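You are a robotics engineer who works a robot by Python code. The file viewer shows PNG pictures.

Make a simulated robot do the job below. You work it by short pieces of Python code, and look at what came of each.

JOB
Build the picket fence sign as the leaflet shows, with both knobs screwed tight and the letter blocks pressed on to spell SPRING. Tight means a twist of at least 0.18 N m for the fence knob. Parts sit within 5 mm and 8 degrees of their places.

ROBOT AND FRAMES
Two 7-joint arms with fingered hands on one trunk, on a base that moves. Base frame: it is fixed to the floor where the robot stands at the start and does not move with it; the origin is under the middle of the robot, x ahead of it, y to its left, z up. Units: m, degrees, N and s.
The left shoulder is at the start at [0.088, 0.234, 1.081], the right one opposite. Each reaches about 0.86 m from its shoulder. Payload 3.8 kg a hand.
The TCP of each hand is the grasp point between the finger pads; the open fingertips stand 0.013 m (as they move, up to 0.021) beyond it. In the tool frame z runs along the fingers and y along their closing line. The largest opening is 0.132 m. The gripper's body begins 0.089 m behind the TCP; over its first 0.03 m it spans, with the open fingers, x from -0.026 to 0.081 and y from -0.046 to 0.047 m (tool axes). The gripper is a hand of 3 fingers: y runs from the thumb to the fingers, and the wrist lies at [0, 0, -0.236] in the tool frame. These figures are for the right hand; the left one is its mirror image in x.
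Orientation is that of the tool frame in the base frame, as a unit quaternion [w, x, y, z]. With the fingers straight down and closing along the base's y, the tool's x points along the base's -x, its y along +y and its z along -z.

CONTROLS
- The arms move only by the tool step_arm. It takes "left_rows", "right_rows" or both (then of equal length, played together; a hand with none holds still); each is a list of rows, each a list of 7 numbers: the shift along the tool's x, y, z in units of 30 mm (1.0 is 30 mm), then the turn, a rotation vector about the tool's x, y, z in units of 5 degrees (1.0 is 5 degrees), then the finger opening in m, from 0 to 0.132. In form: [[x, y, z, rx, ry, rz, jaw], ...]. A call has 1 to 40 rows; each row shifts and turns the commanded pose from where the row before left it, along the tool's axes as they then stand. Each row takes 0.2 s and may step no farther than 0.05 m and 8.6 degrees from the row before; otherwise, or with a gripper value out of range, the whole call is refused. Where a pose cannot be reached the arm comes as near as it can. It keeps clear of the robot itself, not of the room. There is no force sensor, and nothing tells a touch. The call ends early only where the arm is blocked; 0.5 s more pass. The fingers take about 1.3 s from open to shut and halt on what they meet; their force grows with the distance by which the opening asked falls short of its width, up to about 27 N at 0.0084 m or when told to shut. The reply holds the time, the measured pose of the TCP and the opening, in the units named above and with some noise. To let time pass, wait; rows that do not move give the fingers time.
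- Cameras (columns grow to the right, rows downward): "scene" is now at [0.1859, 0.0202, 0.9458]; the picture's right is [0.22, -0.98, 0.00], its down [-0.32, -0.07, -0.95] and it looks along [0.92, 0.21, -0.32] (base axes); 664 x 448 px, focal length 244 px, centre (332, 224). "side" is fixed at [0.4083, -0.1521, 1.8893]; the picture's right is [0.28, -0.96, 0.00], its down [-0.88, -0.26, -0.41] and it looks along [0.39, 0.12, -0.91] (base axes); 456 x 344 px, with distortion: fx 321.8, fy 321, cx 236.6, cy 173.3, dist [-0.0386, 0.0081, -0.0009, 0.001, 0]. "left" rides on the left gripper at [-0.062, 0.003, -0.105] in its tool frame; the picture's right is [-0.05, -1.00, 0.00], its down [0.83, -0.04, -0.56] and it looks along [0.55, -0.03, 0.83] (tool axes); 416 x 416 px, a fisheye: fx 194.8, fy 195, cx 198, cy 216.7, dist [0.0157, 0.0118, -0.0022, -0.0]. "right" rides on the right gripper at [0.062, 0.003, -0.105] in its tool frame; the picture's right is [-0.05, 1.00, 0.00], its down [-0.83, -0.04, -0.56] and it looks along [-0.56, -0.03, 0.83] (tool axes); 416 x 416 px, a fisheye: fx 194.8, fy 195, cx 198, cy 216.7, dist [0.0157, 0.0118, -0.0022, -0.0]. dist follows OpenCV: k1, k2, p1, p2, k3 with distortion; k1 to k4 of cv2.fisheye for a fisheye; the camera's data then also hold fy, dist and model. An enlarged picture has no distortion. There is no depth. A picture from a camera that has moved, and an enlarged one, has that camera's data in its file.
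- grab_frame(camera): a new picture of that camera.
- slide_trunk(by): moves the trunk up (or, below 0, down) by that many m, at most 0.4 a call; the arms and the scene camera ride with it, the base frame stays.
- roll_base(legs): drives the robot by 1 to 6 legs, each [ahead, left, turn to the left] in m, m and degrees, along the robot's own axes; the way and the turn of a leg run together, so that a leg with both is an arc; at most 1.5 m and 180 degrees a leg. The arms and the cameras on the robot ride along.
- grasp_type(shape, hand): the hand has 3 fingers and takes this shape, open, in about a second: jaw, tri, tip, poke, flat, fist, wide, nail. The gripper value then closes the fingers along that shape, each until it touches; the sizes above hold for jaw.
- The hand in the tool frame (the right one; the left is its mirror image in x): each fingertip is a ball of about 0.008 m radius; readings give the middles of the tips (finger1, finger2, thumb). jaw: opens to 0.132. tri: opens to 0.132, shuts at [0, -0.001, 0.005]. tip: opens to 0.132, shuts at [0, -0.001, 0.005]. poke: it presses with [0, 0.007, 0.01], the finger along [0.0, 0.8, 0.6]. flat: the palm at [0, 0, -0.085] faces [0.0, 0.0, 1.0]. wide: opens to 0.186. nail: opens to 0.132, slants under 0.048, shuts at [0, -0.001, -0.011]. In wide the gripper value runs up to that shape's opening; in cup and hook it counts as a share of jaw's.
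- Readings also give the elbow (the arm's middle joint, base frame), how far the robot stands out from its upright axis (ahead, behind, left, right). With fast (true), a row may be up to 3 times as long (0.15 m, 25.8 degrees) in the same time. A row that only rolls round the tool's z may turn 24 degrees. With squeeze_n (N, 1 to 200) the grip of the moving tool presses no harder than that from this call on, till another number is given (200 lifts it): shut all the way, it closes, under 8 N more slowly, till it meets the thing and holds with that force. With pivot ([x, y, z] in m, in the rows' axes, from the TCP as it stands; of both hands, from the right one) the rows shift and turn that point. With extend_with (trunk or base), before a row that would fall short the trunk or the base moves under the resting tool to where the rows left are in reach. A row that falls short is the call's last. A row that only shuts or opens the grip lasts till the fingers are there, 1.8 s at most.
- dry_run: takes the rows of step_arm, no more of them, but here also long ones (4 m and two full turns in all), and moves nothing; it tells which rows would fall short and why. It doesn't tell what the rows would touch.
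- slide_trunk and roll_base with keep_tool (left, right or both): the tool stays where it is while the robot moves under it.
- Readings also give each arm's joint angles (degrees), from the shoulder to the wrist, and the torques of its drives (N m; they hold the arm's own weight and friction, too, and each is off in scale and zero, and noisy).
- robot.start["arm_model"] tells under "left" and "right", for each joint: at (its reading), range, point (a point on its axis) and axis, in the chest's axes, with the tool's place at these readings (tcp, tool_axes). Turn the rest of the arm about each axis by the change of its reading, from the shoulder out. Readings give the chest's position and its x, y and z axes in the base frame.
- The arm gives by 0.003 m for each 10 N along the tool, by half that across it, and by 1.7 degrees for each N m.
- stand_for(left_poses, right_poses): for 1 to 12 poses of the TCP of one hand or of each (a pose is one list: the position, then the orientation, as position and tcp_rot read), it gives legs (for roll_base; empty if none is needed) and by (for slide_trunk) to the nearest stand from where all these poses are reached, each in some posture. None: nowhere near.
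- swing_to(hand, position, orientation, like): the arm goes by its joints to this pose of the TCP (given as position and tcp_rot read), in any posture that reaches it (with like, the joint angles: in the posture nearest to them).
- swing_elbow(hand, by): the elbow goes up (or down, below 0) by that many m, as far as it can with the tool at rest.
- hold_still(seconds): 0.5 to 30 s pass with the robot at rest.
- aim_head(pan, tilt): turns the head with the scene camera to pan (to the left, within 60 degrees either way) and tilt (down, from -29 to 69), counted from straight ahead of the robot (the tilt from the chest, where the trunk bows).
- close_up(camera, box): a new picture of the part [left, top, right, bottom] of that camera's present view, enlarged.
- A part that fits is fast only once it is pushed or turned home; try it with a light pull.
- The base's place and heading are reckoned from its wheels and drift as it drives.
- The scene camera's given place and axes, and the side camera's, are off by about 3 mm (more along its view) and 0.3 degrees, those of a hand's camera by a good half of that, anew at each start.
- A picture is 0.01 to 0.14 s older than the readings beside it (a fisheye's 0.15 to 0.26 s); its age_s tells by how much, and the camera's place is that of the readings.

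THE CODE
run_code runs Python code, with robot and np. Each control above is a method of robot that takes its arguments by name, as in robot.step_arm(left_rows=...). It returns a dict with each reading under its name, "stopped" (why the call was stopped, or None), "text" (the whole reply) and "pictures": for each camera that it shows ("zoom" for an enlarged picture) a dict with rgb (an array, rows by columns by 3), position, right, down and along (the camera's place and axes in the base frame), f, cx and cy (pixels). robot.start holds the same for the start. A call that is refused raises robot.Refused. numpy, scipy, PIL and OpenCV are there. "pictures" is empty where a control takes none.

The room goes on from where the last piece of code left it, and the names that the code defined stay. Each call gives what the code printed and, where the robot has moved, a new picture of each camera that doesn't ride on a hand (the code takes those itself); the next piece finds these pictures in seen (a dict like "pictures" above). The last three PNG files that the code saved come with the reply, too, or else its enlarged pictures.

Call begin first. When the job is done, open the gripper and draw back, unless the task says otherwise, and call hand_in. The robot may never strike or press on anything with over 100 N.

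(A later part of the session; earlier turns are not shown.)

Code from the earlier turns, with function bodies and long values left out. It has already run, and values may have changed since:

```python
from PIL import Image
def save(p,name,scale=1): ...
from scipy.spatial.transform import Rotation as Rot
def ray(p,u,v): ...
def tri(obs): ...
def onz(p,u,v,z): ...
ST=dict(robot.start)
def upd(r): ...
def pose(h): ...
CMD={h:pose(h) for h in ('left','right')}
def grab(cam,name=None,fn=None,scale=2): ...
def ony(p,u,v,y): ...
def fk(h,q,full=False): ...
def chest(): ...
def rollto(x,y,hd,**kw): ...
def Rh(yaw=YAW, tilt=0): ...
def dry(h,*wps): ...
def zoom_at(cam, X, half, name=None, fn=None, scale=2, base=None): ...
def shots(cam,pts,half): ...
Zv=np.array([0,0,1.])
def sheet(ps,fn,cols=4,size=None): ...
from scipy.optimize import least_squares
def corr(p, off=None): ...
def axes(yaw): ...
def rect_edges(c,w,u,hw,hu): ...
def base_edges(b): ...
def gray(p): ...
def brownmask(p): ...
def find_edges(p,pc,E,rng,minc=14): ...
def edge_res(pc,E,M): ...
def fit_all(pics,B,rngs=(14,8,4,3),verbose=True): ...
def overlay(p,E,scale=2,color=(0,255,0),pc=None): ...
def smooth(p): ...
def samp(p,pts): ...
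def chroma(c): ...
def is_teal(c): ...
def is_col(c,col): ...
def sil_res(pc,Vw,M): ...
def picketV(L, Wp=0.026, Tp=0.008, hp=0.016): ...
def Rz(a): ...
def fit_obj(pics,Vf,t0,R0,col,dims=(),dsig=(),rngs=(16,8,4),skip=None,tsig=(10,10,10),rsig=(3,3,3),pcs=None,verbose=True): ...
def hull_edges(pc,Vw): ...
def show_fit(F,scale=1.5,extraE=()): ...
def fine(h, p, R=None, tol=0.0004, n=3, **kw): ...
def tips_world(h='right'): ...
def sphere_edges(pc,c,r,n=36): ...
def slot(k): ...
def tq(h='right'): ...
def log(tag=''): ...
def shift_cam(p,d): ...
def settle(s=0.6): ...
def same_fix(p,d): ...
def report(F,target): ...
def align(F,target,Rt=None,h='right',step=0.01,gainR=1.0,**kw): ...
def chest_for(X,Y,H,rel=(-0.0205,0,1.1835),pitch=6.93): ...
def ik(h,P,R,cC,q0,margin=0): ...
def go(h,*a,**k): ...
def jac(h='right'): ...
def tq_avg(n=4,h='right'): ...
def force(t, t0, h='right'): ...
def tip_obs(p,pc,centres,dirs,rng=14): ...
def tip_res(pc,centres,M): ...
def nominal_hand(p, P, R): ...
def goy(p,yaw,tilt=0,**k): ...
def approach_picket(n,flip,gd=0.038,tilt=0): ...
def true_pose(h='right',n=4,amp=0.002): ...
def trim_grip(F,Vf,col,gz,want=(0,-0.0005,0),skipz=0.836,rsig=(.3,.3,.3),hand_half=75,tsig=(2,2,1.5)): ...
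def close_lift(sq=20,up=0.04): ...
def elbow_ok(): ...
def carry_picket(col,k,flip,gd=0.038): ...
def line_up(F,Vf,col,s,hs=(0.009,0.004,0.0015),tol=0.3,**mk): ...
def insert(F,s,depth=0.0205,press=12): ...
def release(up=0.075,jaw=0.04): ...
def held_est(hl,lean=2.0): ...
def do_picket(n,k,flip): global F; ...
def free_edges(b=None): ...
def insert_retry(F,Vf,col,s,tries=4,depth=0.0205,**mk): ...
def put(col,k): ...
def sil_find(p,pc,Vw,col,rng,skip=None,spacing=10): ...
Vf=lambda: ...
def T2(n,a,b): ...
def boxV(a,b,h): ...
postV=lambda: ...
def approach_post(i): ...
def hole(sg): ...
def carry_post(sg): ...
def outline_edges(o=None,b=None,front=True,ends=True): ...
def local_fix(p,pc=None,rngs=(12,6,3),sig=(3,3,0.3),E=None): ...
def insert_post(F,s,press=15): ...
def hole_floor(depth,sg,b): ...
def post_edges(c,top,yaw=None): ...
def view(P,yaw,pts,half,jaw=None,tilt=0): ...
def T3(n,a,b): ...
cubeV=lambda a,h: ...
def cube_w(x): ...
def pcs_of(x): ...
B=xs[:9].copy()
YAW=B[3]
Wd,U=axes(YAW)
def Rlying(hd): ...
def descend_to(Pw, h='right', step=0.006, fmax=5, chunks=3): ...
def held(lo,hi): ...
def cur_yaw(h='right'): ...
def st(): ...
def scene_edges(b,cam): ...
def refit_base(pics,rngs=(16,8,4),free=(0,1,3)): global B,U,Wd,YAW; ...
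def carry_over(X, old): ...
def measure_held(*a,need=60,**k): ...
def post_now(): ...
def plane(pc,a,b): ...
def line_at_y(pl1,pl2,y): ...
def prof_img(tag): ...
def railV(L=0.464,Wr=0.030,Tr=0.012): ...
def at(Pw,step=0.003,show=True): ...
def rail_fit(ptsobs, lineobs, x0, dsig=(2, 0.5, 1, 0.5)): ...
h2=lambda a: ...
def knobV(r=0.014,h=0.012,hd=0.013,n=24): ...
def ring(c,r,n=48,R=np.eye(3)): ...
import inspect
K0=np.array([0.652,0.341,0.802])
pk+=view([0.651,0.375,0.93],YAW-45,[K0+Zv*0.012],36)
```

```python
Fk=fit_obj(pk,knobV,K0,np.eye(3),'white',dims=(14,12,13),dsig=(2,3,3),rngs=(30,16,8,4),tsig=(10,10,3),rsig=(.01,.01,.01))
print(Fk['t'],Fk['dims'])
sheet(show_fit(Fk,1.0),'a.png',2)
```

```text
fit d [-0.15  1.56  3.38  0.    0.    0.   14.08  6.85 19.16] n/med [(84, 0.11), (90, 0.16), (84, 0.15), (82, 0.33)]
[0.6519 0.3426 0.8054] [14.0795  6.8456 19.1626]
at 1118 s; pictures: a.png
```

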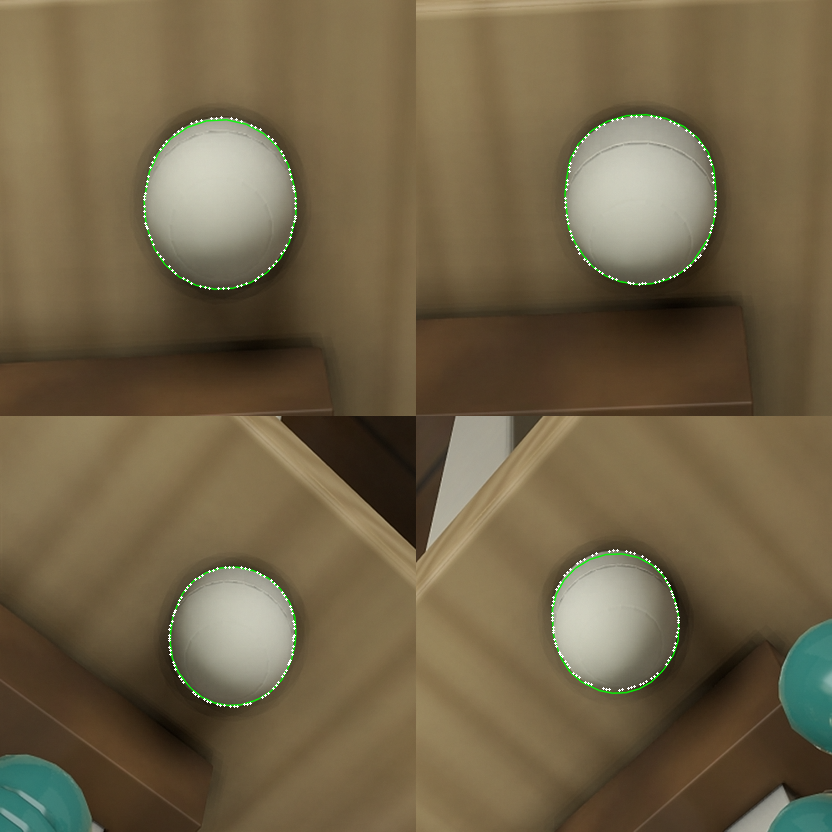

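```python
K0=Fk['t'].copy()
S_L=hole(1)+Zv*0.09
ps=shots('scene',[K0+Zv*0.012,S_L],28)
ph=view([0.651,0.347,0.934],YAW,[S_L,S_L],30)
sheet(ps+ph[:1],'a.png',2)
print(hole(1),hole(-1))
```

```text
[0.6534 0.2824 0.8351] [ 0.7101 -0.1374  0.8351]
at 1120 s; pictures: scene, side, a.png
```

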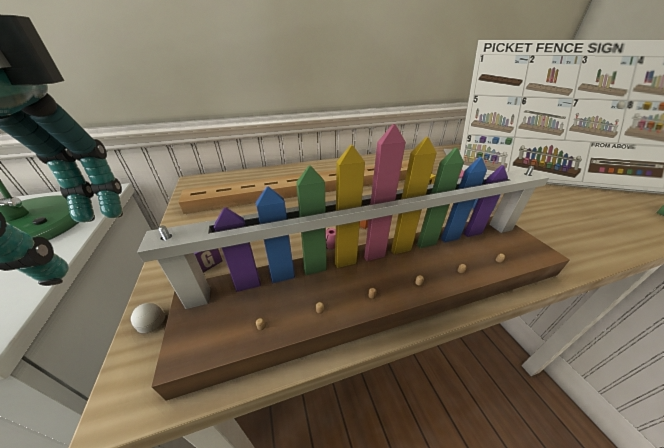

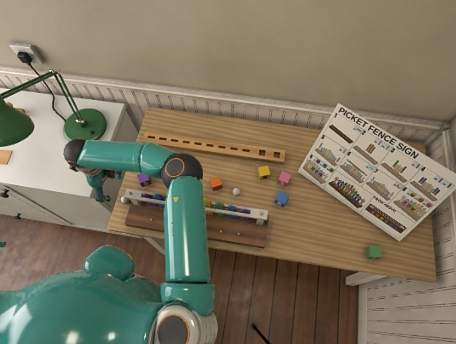

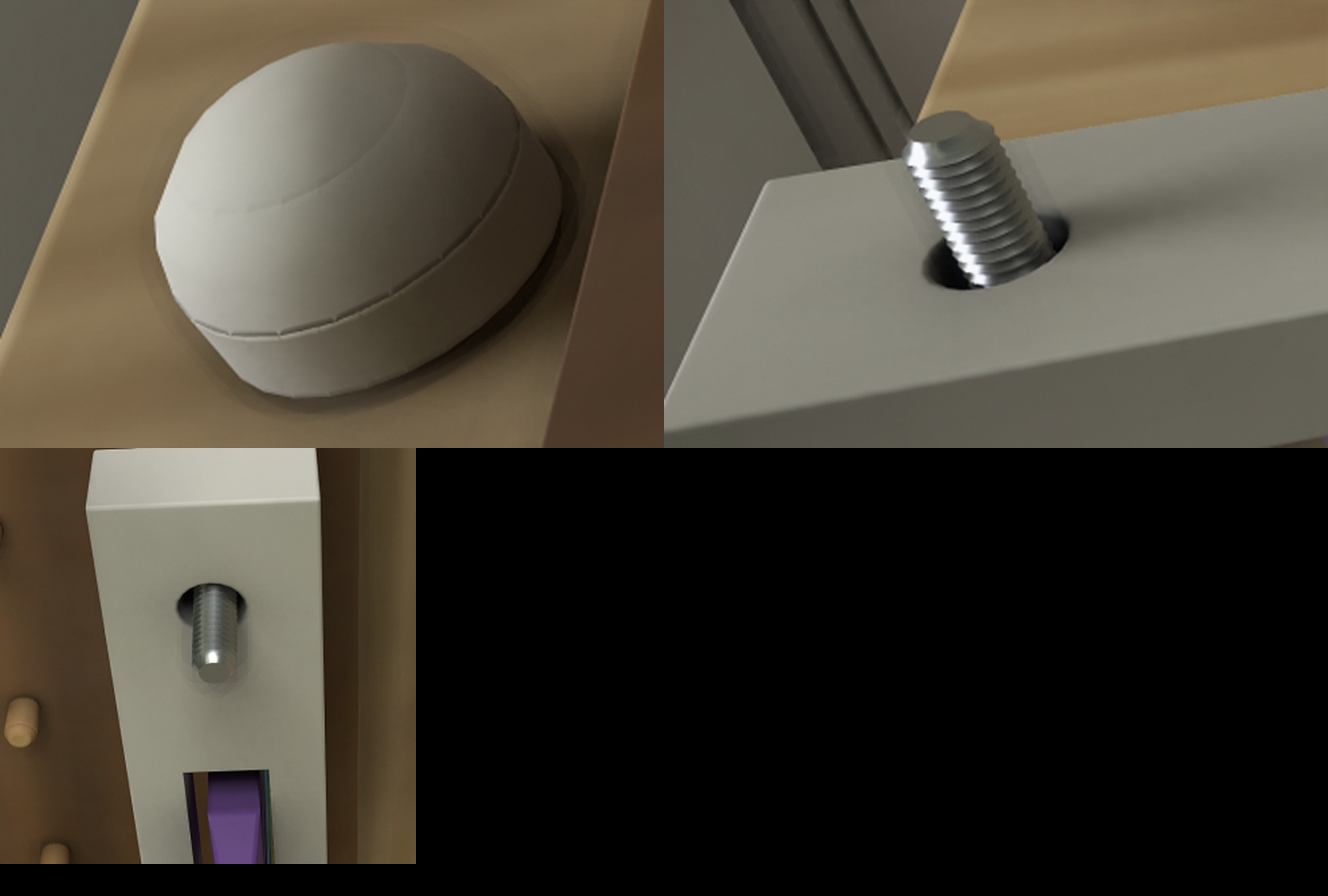

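```python
pst=[]
S_top=hole(1)+Zv*0.0975
pst+=view([0.651,0.33,0.97],YAW,[S_top],22)
pst+=view([0.651,0.33,0.97],YAW+60,[S_top],22)
pst+=view([0.651,0.33,0.97],YAW-60,[S_top],22)
pst+=view([0.651,0.30,0.97],YAW,[S_top],22)
sheet(pst,'a.png',2)
```

```text
at 1136 s; pictures: scene, side, a.png
```

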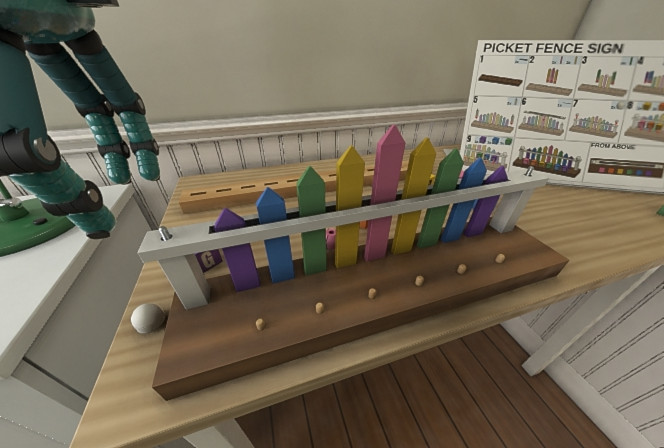

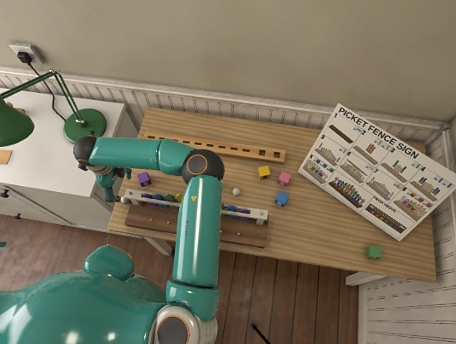

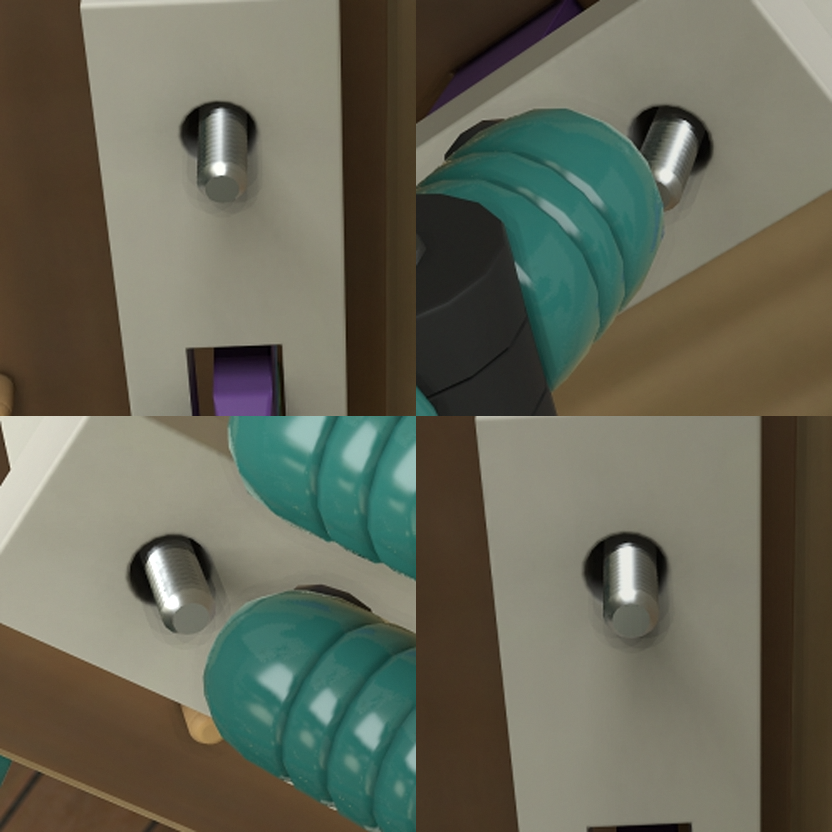

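```python
X,e=tri([(corr(pst[0]),222,189),(corr(pst[2]),190,203),(corr(pst[3]),216,205),(corr(ph[0]),214,224)]); print(X,e)
X2,e=tri([(corr(pst[0]),222,189),(corr(pst[2]),190,203),(corr(pst[3]),216,205),(corr(ph[0]),214,224),(corr(ps[1]),284,128)]); print(X2,e)
Xh,e=tri([(corr(pst[0]),219,131),(corr(pst[2]),169,156),(corr(pst[3]),210,153),(corr(ph[0]),212,158),(corr(pst[1]),255,141)]); print(Xh,e)
print(onz(corr(ps[1]),284,128,X[2]))
E=ring(K0,0.014)+ring(K0+Zv*0.008,0.014)+ring(K0+Zv*0.012,0.014)
sheet([overlay(ps[0],E,1),overlay(pk[1],E,1.5)],'a.png',2)
```

```text
[0.6527 0.2842 0.9314] [0.0006, 0.001, 0.0012, 0.0007]
[0.653  0.2835 0.9311] [0.0008, 0.0017, 0.0007, 0.0009, 0.0021]
[0.6521 0.2847 0.9203] [0.0006, 0.0006, 0.0012, 0.0007, 0.0007]
[0.655  0.2825 0.9314]
at 1136 s; pictures: a.png
```

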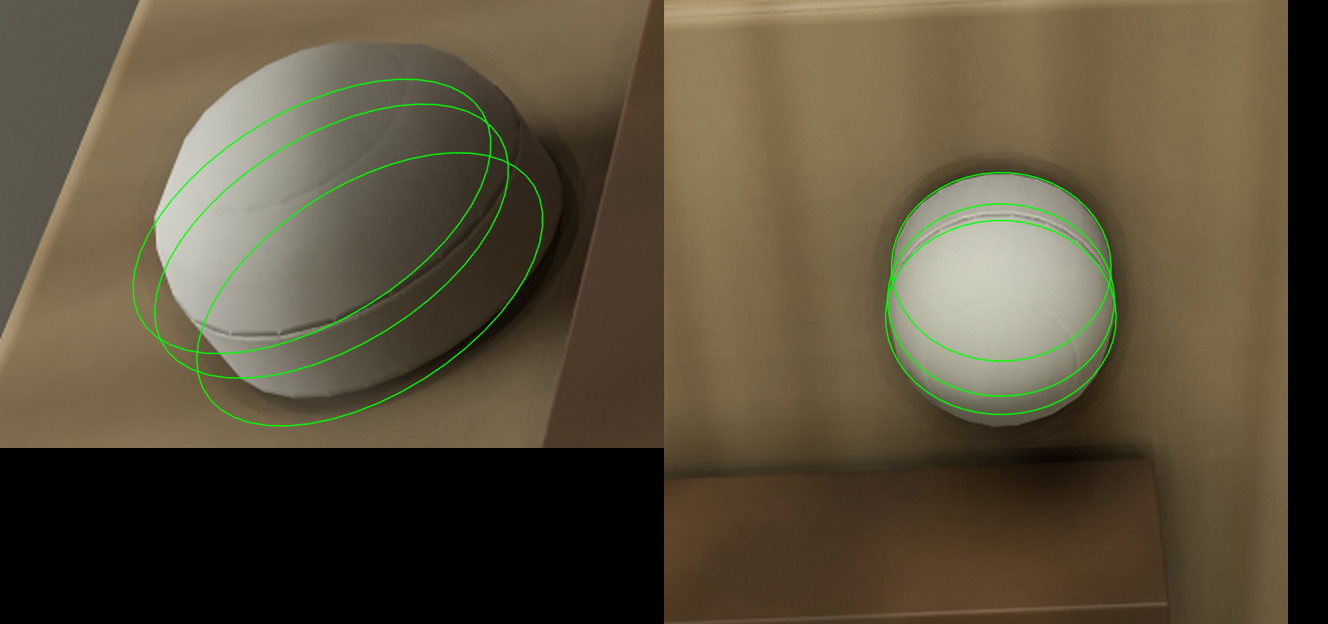

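```python
STUD=X.copy()
goy([0.652,0.3426,0.90],YAW)
for j in [0.05,0.04,0.032,0.024,0.04]:
    go('right',jaw=j,extra=4,quiet=True); print(j,ST['right_gripper_width'],ST['right_fingertips'])
print(st())
print([k for k in ST.keys()])
```

```text
0.05 0.0504 [[0.0121, 0.0335, 0.0056], [-0.0122, 0.0334, 0.0047], [0.0003, -0.0342, 0.0034]]
0.04 0.04 [[0.0122, 0.0285, 0.0057], [-0.012, 0.0276, 0.006], [0.0008, -0.0288, 0.0039]]
0.032 0.0321 [[0.0123, 0.0242, 0.0053], [-0.0126, 0.0247, 0.0048], [0.0001, -0.0246, 0.0041]]
0.024 0.023 [[0.0126, 0.0196, 0.0058], [-0.0122, 0.0205, 0.0049], [0.0002, -0.0211, 0.0043]]
0.04 0.0384 [[0.0123, 0.0274, 0.006], [-0.0117, 0.0265, 0.0056], [0.0004, -0.0286, 0.004]]
[0.6521 0.3418 0.901 ] [99.9, 17.9, -88.1, 81.1, 95.1, -75.4, 88.1] elbow [0.6513, 0.0515, 1.2078]
None
['stopped', 'text', 'clock', 'left_position', 'left_tcp_rot', 'left_gripper_width', 'left_shape', 'left_fingertips', 'left_joint angles', 'left_joint torques', 'left_elbow', 'right_position', 'right_tcp_rot', 'right_gripper_width', 'right_shape', 'right_fingertips', 'right_joint angles', 'right_joint torques', 'right_elbow', 'trunk travel left (down, up)', 'robot x, y, heading', 'stands out', 'chest position', 'chest axes', 'head pan, tilt', 'pictures', 'arm_model', "left joints allow a turn about the tool's z of", "right joints allow a turn about the tool's z of", 'right hand out of reach, approached as far as the arm can', 'stopped in leg 1']
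at 1145 s; pictures: scene, side
```

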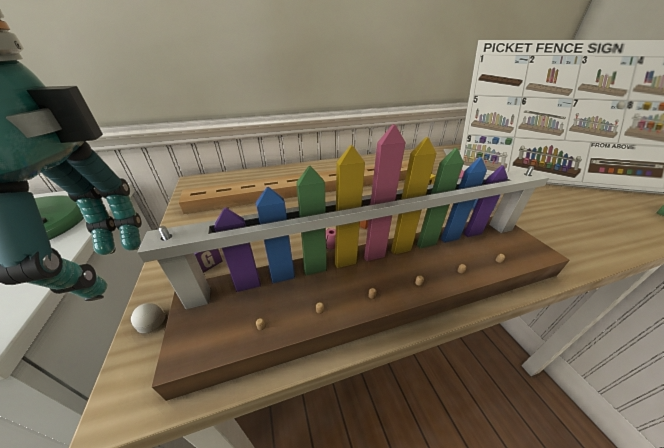

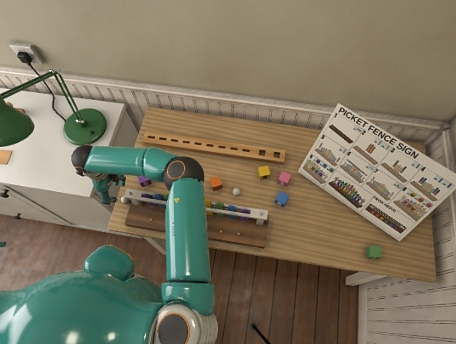

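```python
Pg=K0-Wd*0.0015
go('right',jaw=0.042,extra=1,quiet=True)
goy([Pg[0],Pg[1],0.85],YAW)
ok=descend_to([Pg[0],Pg[1],0.822]); print(ok, st())
t0=tq_avg(4)
for i in range(6):
    go('right',CMD['right'][0]-Zv*0.001,quiet=True,extra=2); f=force(tq_avg(3),t0); print(CMD['right'][0][2].round(4),pose('right')[0][2],f)
    if f[2]<-2.0: break
ps=shots('scene',[K0+Zv*0.012],45); ph=shots('right',[K0+Zv*0.012],70)
sheet(ps+ph,'a.png',2)
```

```text
z 0.837 force [ 0.1  0.  -0.3]
z 0.8269 force [ 0.1  0.3 -0.5]
z 0.822 force [ 0.1  0.1 -0.5]
[0.6517 0.3419 0.8212] [92.5, 13.8, -92.1, 76.4, 88.9, -70.3, 87.3] elbow [0.6474, 0.0572, 1.1601]
True None
0.8204 0.8202 [ 0.2 -0.   0.7]
0.8194 0.8196 [-0.   0.   0.6]
0.8184 0.8179 [0.1 0.1 0.1]
0.8174 0.8165 [0.  0.1 0. ]
0.8164 0.8162 [-0.   0.1  0.1]
0.8154 0.8155 [ 0.  -0.   0.3]
at 1165 s; pictures: scene, side, a.png
```

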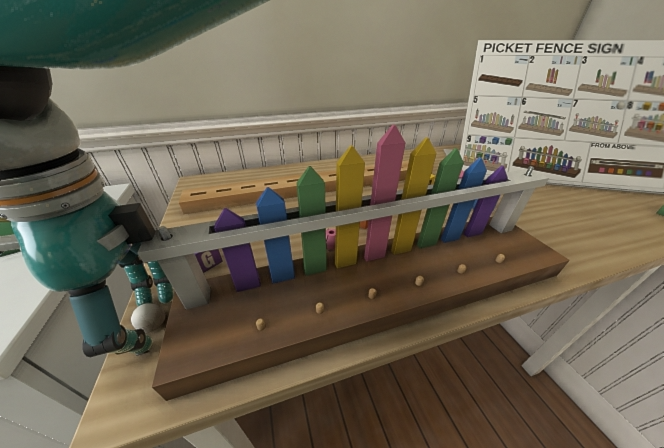

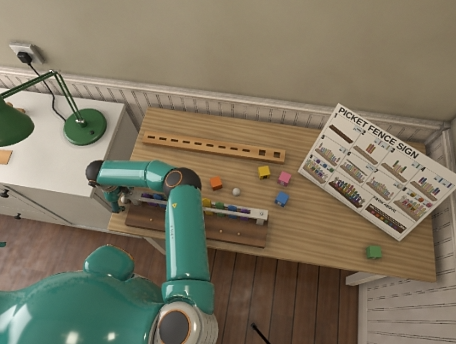

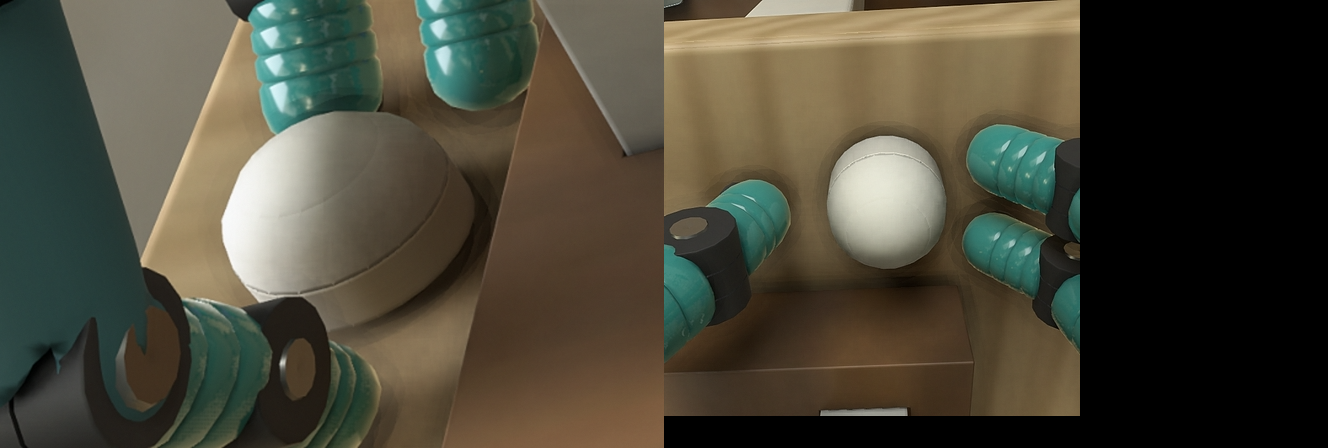

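```python
for i in range(5):
    go('right',CMD['right'][0]-Zv*0.001,quiet=True,extra=2); f=force(tq_avg(3),t0); print(CMD['right'][0][2].round(4),pose('right')[0][2],f,ST['right_fingertips'])
    if f[2]<-2.0: break
```

```text
0.8144 0.8151 [-0.3  0.1 -1. ] [[0.0118, 0.0287, 0.0053], [-0.0111, 0.0291, 0.0055], [-0.0002, -0.03, 0.0042]]
0.8134 0.8149 [-0.4  0.1 -2.2] [[0.0118, 0.0287, 0.0053], [-0.0111, 0.0291, 0.0055], [-0.0002, -0.0308, 0.0044]]
at 1169 s; pictures: scene, side
```

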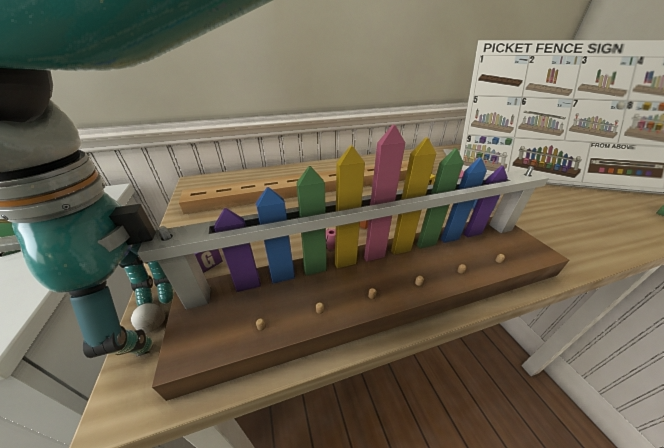

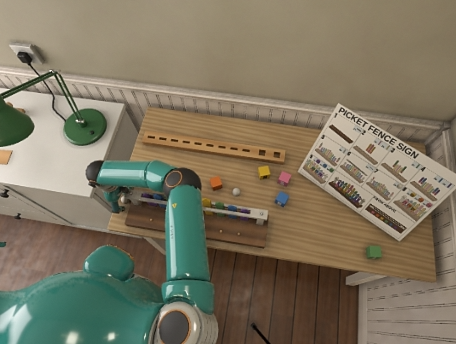

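```python
ZT=0.8015
go('right',CMD['right'][0]+Zv*0.0031,quiet=True,extra=2)
Pt,Rt_=true_pose(n=2)
ph=[nominal_hand(p,Pt,Rt_) for p in shots('right',[K0+Zv*0.01],50)]
K1=K0.copy(); K1[2]=ZT
F1=fit_obj(ph,knobV,K1,np.eye(3),'white',dims=(14,11,14),dsig=(2,3,.1),rngs=(30,16,8,4),tsig=(10,10,.01),rsig=(.01,.01,.01))
print(F1['t'],F1['dims'],Pt, (F1['t']-Pt)@Rt_)
F2=fit_obj(pk+ph,knobV,K1,np.eye(3),'white',dims=(14,11,14),dsig=(2,3,.1),rngs=(30,16,8,4),tsig=(10,10,10),rsig=(.01,.01,.01))
print(F2['t'],F2['dims'])
sheet(show_fit(F1,1.5)+show_fit(F2,1.5)[-1:],'a.png',2)
```

```text
fit d [ 0.64 -1.18  0.    0.    0.   -0.   14.21 10.7  14.01] n/med [(84, 0.05)]
[0.6525 0.3414 0.8015] [14.2089 10.7007 14.0059] [0.6494 0.3405 0.8157] [0.0005 0.0032 0.0142]
fit d [ 0.09  0.17  3.14  0.    0.   -0.   13.94 10.16 14.03] n/med [(78, 0.16), (90, 0.38), (81, 0.3), (83, 0.34), (84, 0.23)]
[0.6519 0.3427 0.8046] [13.9445 10.1575 14.0256]
at 1172 s; pictures: scene, side, a.png
```

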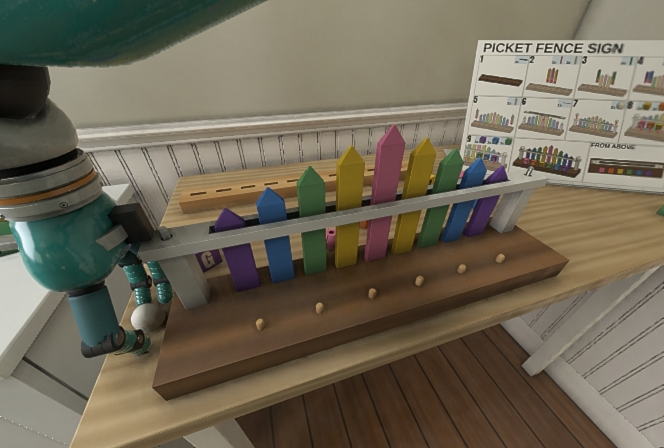

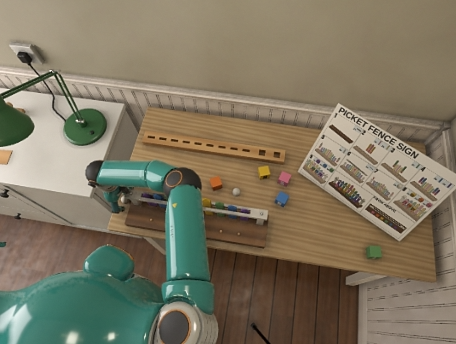

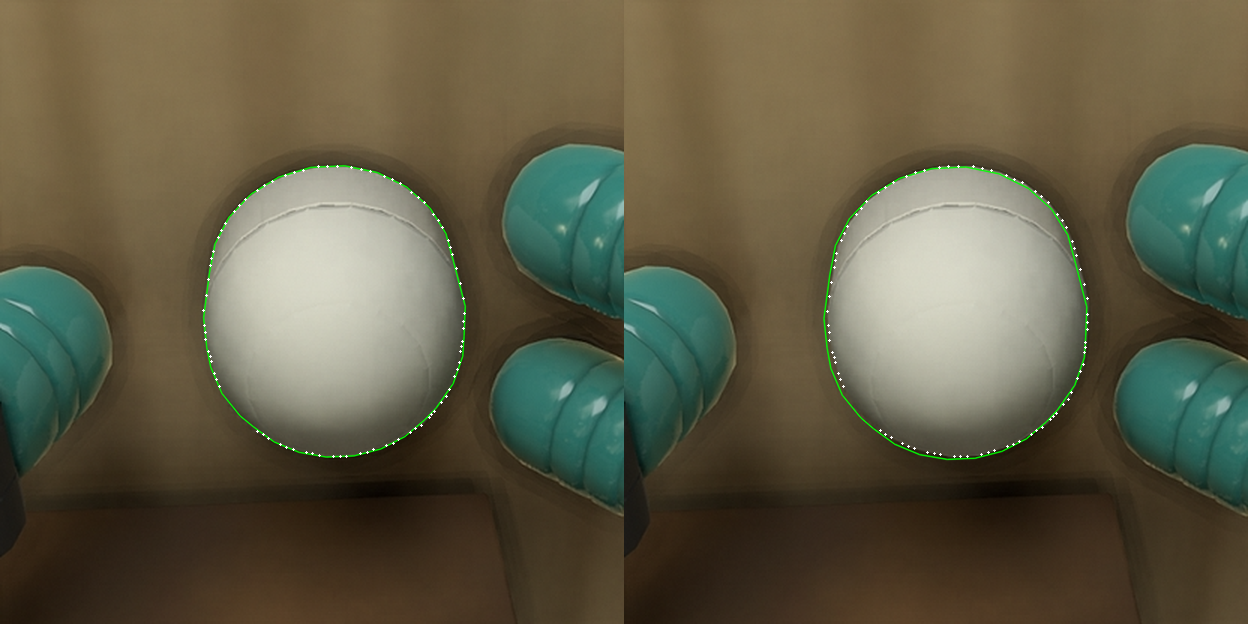

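```python
go('right',CMD['right'][0]+Wd*0.0013+U*0.0008+Zv*0.0003,quiet=True,extra=2)
go('right',jaw=0.0,squeeze_n=7,extra=2,quiet=True); print(ST['right_gripper_width'],ST['right_fingertips'])
close_lift(sq=18,up=0.03); print(ST['right_gripper_width'],ST['right_fingertips'])
settle(0.7); Pt,Rt_=true_pose(n=2)
Kh=Pt+Rt_@np.array([0,0.0017,0.0135])
ph=[nominal_hand(p,Pt,Rt_) for p in shots('right',[Kh+Zv*0.01],50)]
ps=shots('scene',[Kh+Zv*0.012],45)
sheet(ps+ph,'a.png',2)
```

```text
0.0189 [[0.012, 0.0187, 0.0052], [-0.0115, 0.0166, 0.0059], [0.0001, -0.0187, 0.0042]]
shut at 0.0194 [[0.012, 0.0187, 0.0052], [-0.012, 0.0161, 0.005], [0.0005, -0.0181, 0.0039]]
pull force [-0.2 -0.  -0.1]
0.0196 [[0.012, 0.0187, 0.0052], [-0.012, 0.0161, 0.005], [0.0004, -0.0188, 0.0041]]
at 1181 s; pictures: scene, side, a.png
```

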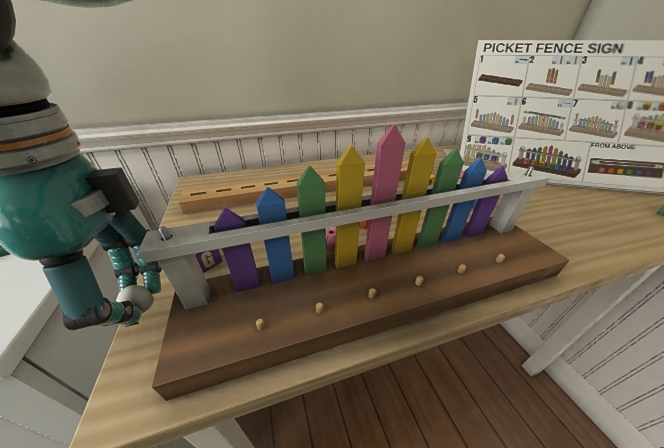

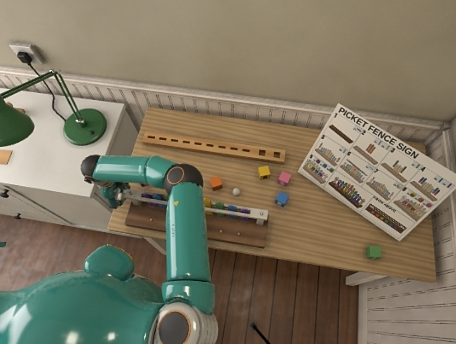

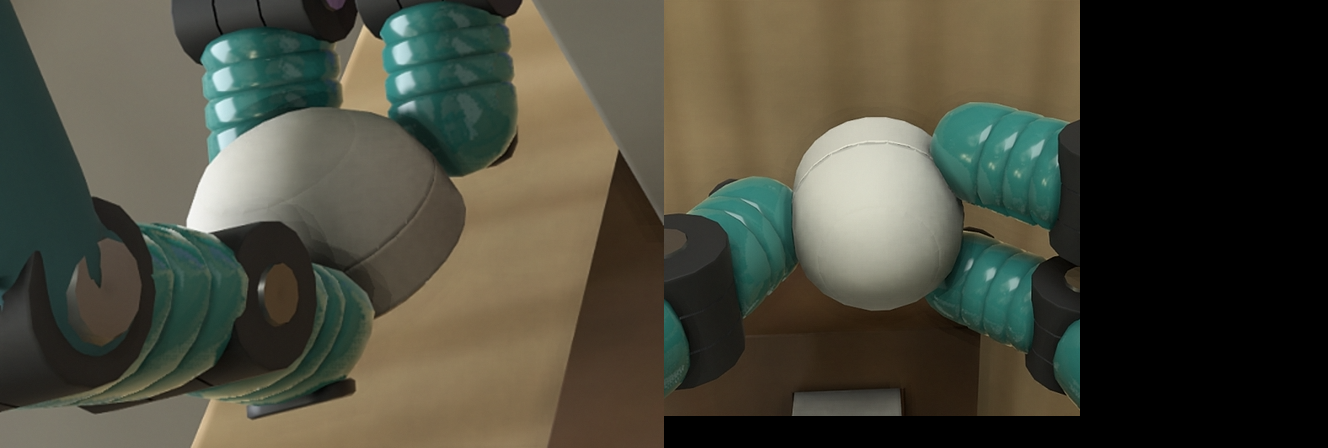

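```python
KD=(14.0,10.5,14.0)
KV=lambda:knobV(*(np.array(KD)/1000))
Fh=fit_obj(ph,KV,Kh,np.eye(3),'white',rngs=(30,16,8,4),tsig=(10,10,10),rsig=(20,20,.01))
print((Fh['t']-Pt)@Rt_, Fh['R'][:,2]@Rt_, (Fh['t']+Fh['R'][:,2]*0.0105-Pt)@Rt_)
E=ring(Fh['t'],0.014,R=Fh['R'])+ring(Fh['t']+Fh['R'][:,2]*0.0105,0.014,R=Fh['R'])
sheet(show_fit(Fh,1.5)+[overlay(ph[0],E,1.5),overlay(ps[0],E,1)],'a.png',2)
```

```text
fit d [-0.69  0.92  2.88 -4.35 -0.24 -0.  ] n/med [(54, 0.04)]
[0.001  0.0012 0.0106] [ 0.0756  0.0091 -0.9971] [0.0018 0.0012 0.0001]
at 1181 s; pictures: a.png
```

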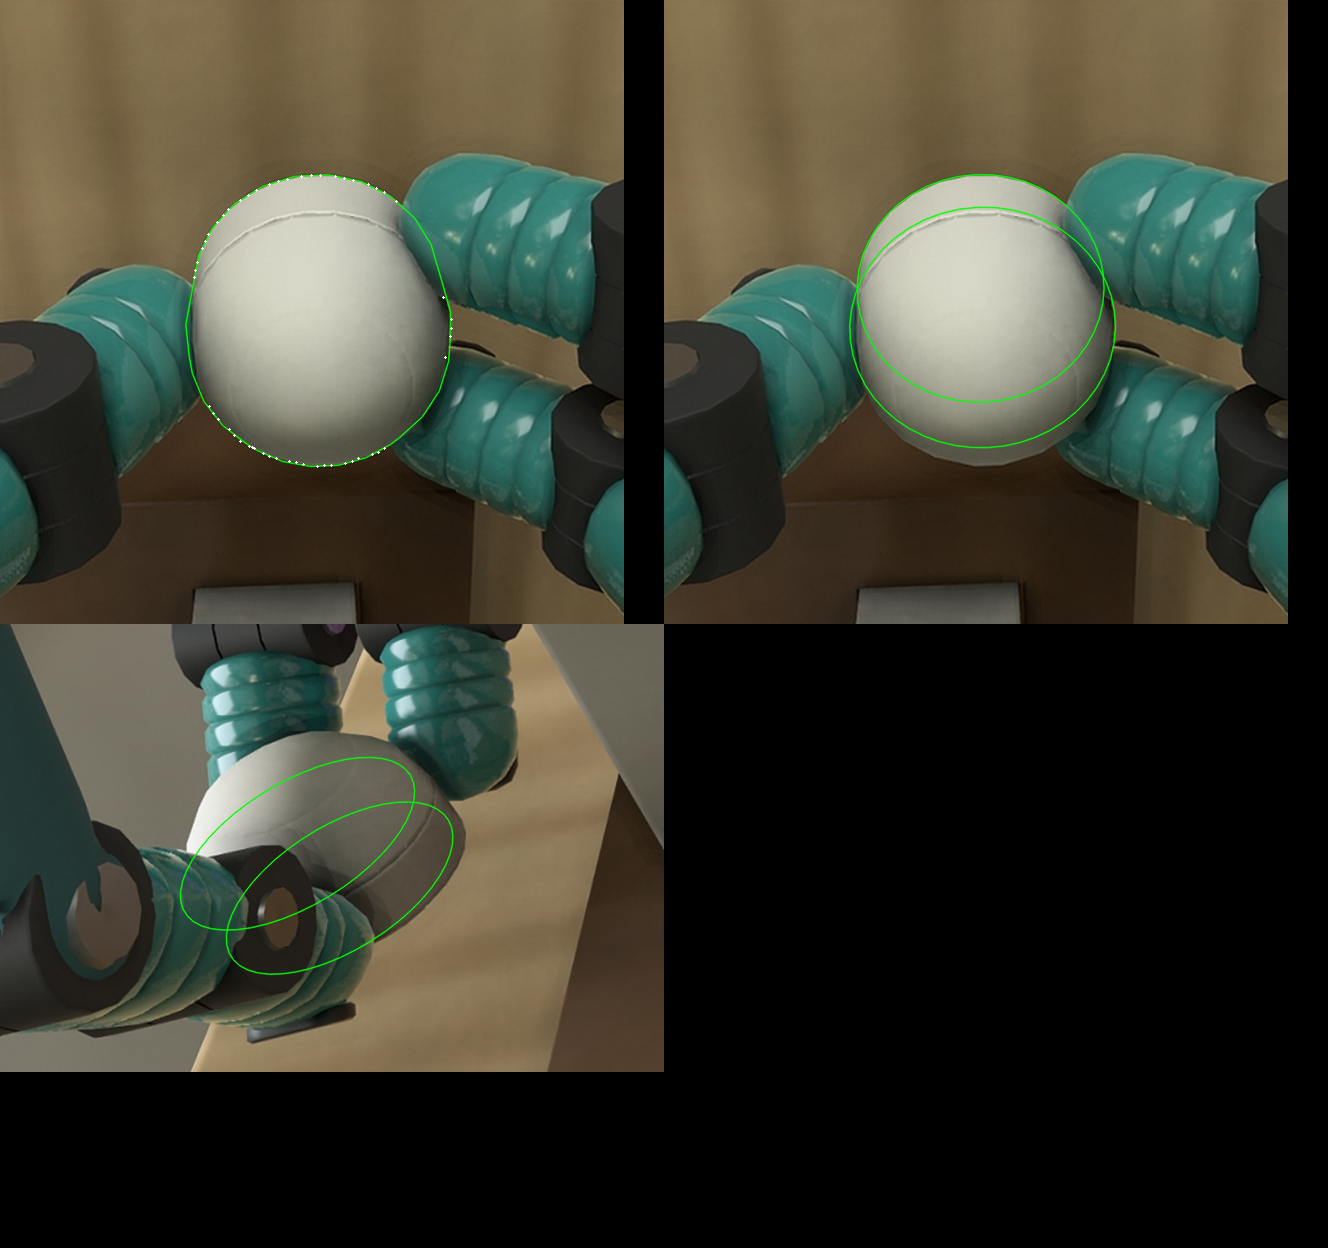

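```python
Kc=Fh['t']+Zv*0.01
ph2=[nominal_hand(p,Pt,Rt_) for p in shots('right',[Kc],34)]
ps2=shots('scene',[Kc],30)
E1=ring(F1['t'],0.0142)+ring(F1['t']+Zv*0.0107,0.0142)
sheet([Image.fromarray(ph2[0]['rgb']).resize((832,832),Image.LANCZOS),overlay(F1['pics'][0],E1,2)],'a.png',2)
save(ps2[0],'b.png',2)
```

```text
at 1181 s; pictures: a.png, b.png
```

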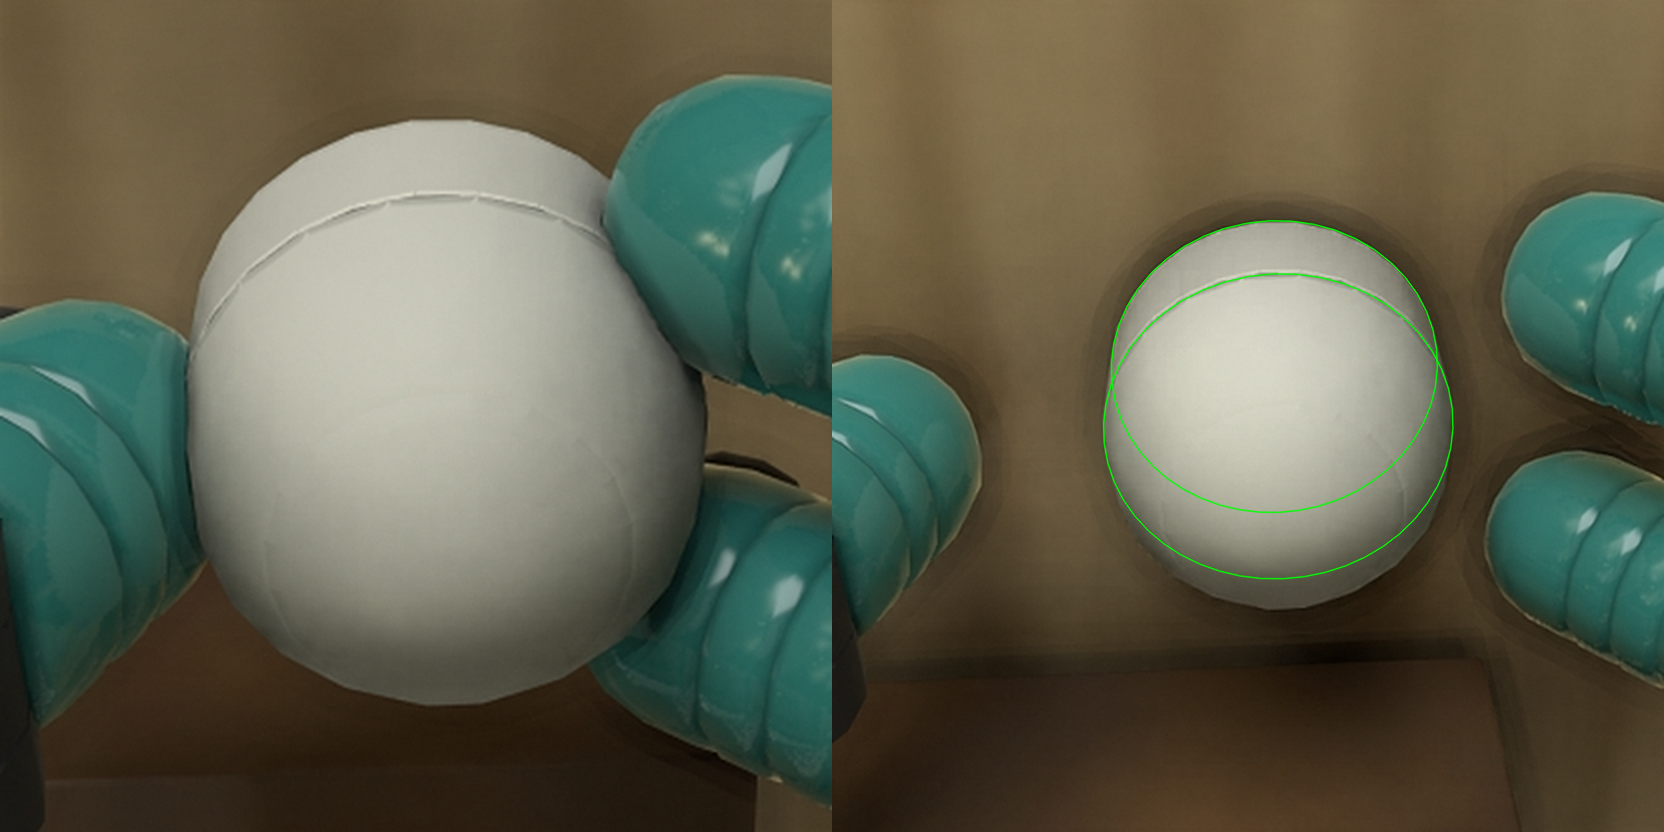

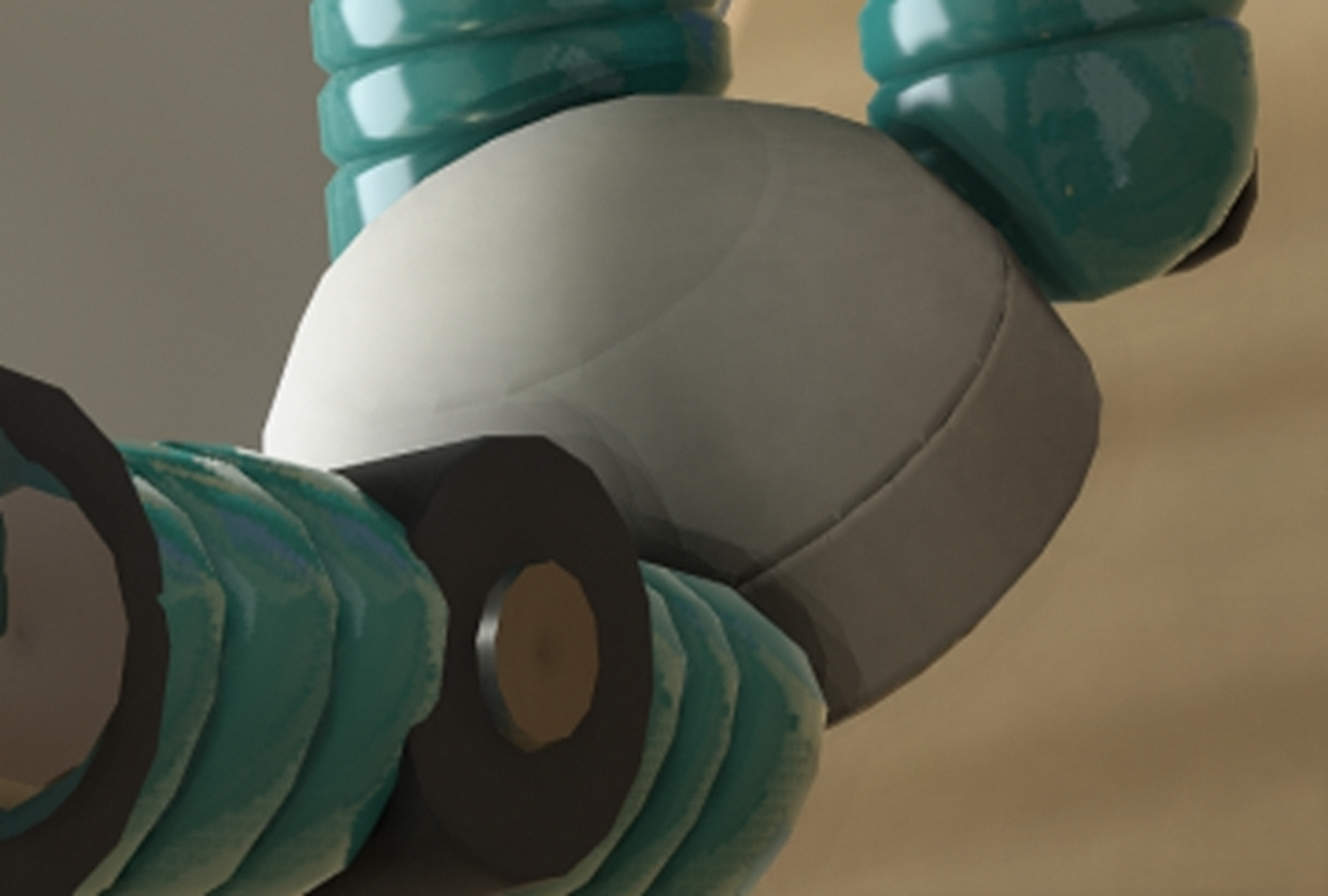

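```python
def ring_res(pc,pts,c,a,r):
    # distance (mm) of each ray from the circle
    e1=np.cross(a,[1,0,0.]); e1/=np.linalg.norm(e1); e2=np.cross(a,e1); out=[]
    th=np.linspace(0,2*np.pi,720,endpoint=False); C=c+r*(np.cos(th)[:,None]*e1+np.sin(th)[:,None]*e2)
    for u,v in pts:
        o,d=ray(pc,u,v); w=C-o; w=w-np.outer(w@d,d); n=np.linalg.norm(w,axis=1); i=n.argmin()
        tg=w[(i+1)%720]-w[i-1]; nn=np.cross(tg,d); nn/=np.linalg.norm(nn); out.append(w[i]@nn*1000)
    return np.array(out)
def sph_res(pc,pts,c,r):
    out=[]
    for u,v in pts:
        o,d=ray(pc,u,v); w=c-o; out.append((np.linalg.norm(w-(w@d)*d)-r)*1000)
    return np.array(out)
def knob_fit(obs,c0,h=(10.5,0.3),r=14.0,tilt_sig=30,fixz=None):
    # obs: (cam, bottom pts, seam pts, sphere pts, sigma of the camera's shift)
    def unpack(x):
        c=c0+x[:3]/1000; a=Rot.from_rotvec(np.radians([x[3],x[4],0])).as_matrix()[:,2]; return c,a,x[5]/1000
    def f(x):
        c,a,hh=unpack(x); res=[]
        for i,(pc,b,s,sp,sg) in enumerate(obs):
            d=x[7+3*i:10+3*i]; cc=c+d/1000
            res+=[ring_res(pc,b,cc-a*hh,a,r/1000),ring_res(pc,s,cc,a,r/1000),sph_res(pc,sp,cc,x[6]/1000),d/sg*0.05]
        res.append([(x[5]-h[0])/h[1]*0.05,(x[6]-r)/0.2*0.05,x[3]/tilt_sig*0.05,x[4]/tilt_sig*0.05]); return np.concatenate(res)
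    x=np.r_[0,0,0,0,0,h[0],r,np.zeros(3*len(obs))]
    s=least_squares(f,x,diff_step=None,x_scale=1.0,jac='3-point'); c,a,hh=unpack(s.x)
    print(s.x.round(2),'rms',np.sqrt(np.mean(s.fun**2)).round(3)); return c,a,hh
A=lambda l,s=2:np.array(l,float)/s
oh=(corr(ph2[0]),A([(198,300),(215,255),(255,195),(305,157),(360,132),(440,120),(525,133),(575,155),(610,180)]),A([(205,335),(240,275),(300,230),(345,210),(415,194),(478,195),(545,208),(600,233)]),A([(188,420),(200,545),(225,595),(280,655),(345,690),(430,705),(540,685),(600,655),(690,540),(706,420)]),0.01)
osn=(corr(ps2[0]),A([(1100,400),(1095,455),(1060,525),(1020,577),(970,635),(900,683),(830,725)]),A([(1007,255),(1003,320),(978,365),(925,442),(880,485),(838,520),(740,585)]),A([(265,435),(290,345),(330,265),(420,185),(545,118),(630,97),(720,98),(815,110),(895,140),(1000,230)]),2)
for obs in ([oh],[oh,osn],[osn]):
    c,a,hh=knob_fit(obs,Kc); print('tool: centre',((c-Pt)@Rt_*1000).round(1),'axis',(a@Rt_).round(3),'bottom',((c-a*hh-Pt)@Rt_*1000).round(1))
```

```text
[ 0.05  0.53  0.64 -3.57 -0.23 10.98 13.66  0.    0.   -0.  ] rms 0.096
tool: centre [ 1.5  1.3 -0. ] axis [ 0.062  0.007 -0.998] bottom [ 0.8  1.2 10.9]
[ 0.04  0.64  0.61 -1.35 -0.53 10.   13.72  0.    0.   -0.   -1.78 -3.89  2.56] rms 0.122
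tool: centre [1.6 1.3 0. ] axis [ 0.024 -0.003 -1.   ] bottom [ 1.4  1.3 10. ]
[ 0.09 -1.68  1.42  0.47 -0.7  10.41 13.71 -0.    0.   -0.  ] rms 0.113
tool: centre [-0.7  1.  -0.8] axis [-0.007 -0.01  -1.   ] bottom [-0.6  1.2  9.6]
at 1181 s; pictures: none, as the robot has not moved
```

```python
print([j['range'] for j in robot.start['arm_model']['right']['joints']] if 'joints' in robot.start['arm_model']['right'] else robot.start['arm_model']['right'].keys())
P=CMD['right'][0]
go('right',[P[0],P[1],0.976],step=0.015,quiet=True); held(0.016,0.026)
go('right',[STUD[0],STUD[1],0.976],step=0.012,quiet=True); held(0.016,0.026)
pv=[]
for dy in (0,90,180,240):
    pv+=view([STUD[0],STUD[1],0.976],YAW+dy,[STUD],24); held(0.016,0.026); print(st())
sheet(pv,'a.png',2)
```

```text
dict_keys(['at', 'range', 'point', 'axis', 'slides', 'tcp', 'tool_axes'])
[0.6534 0.2847 0.9773] [103.8, 31.1, -83.3, 95.3, 99.5, -80.6, 90.1] elbow [0.6618, -0.0142, 1.2563]
None
[0.653  0.2846 0.976 ] [100.5, 30.8, -79.3, 95.5, 96.6, -83.9, 1.1] elbow [0.6701, -0.0138, 1.2374]
None
[0.6523 0.2828 0.9773] [98.3, 30.1, -76.4, 95.2, 94.7, -86.8, -89.2] elbow [0.6682, -0.0179, 1.2312]
None
[0.6531 0.284  0.9768] [97.7, 30.0, -75.6, 95.2, 94.0, -87.4, -149.1] elbow [0.6716, -0.0134, 1.2243]
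None
at 1200 s; pictures: scene, side, a.png
```

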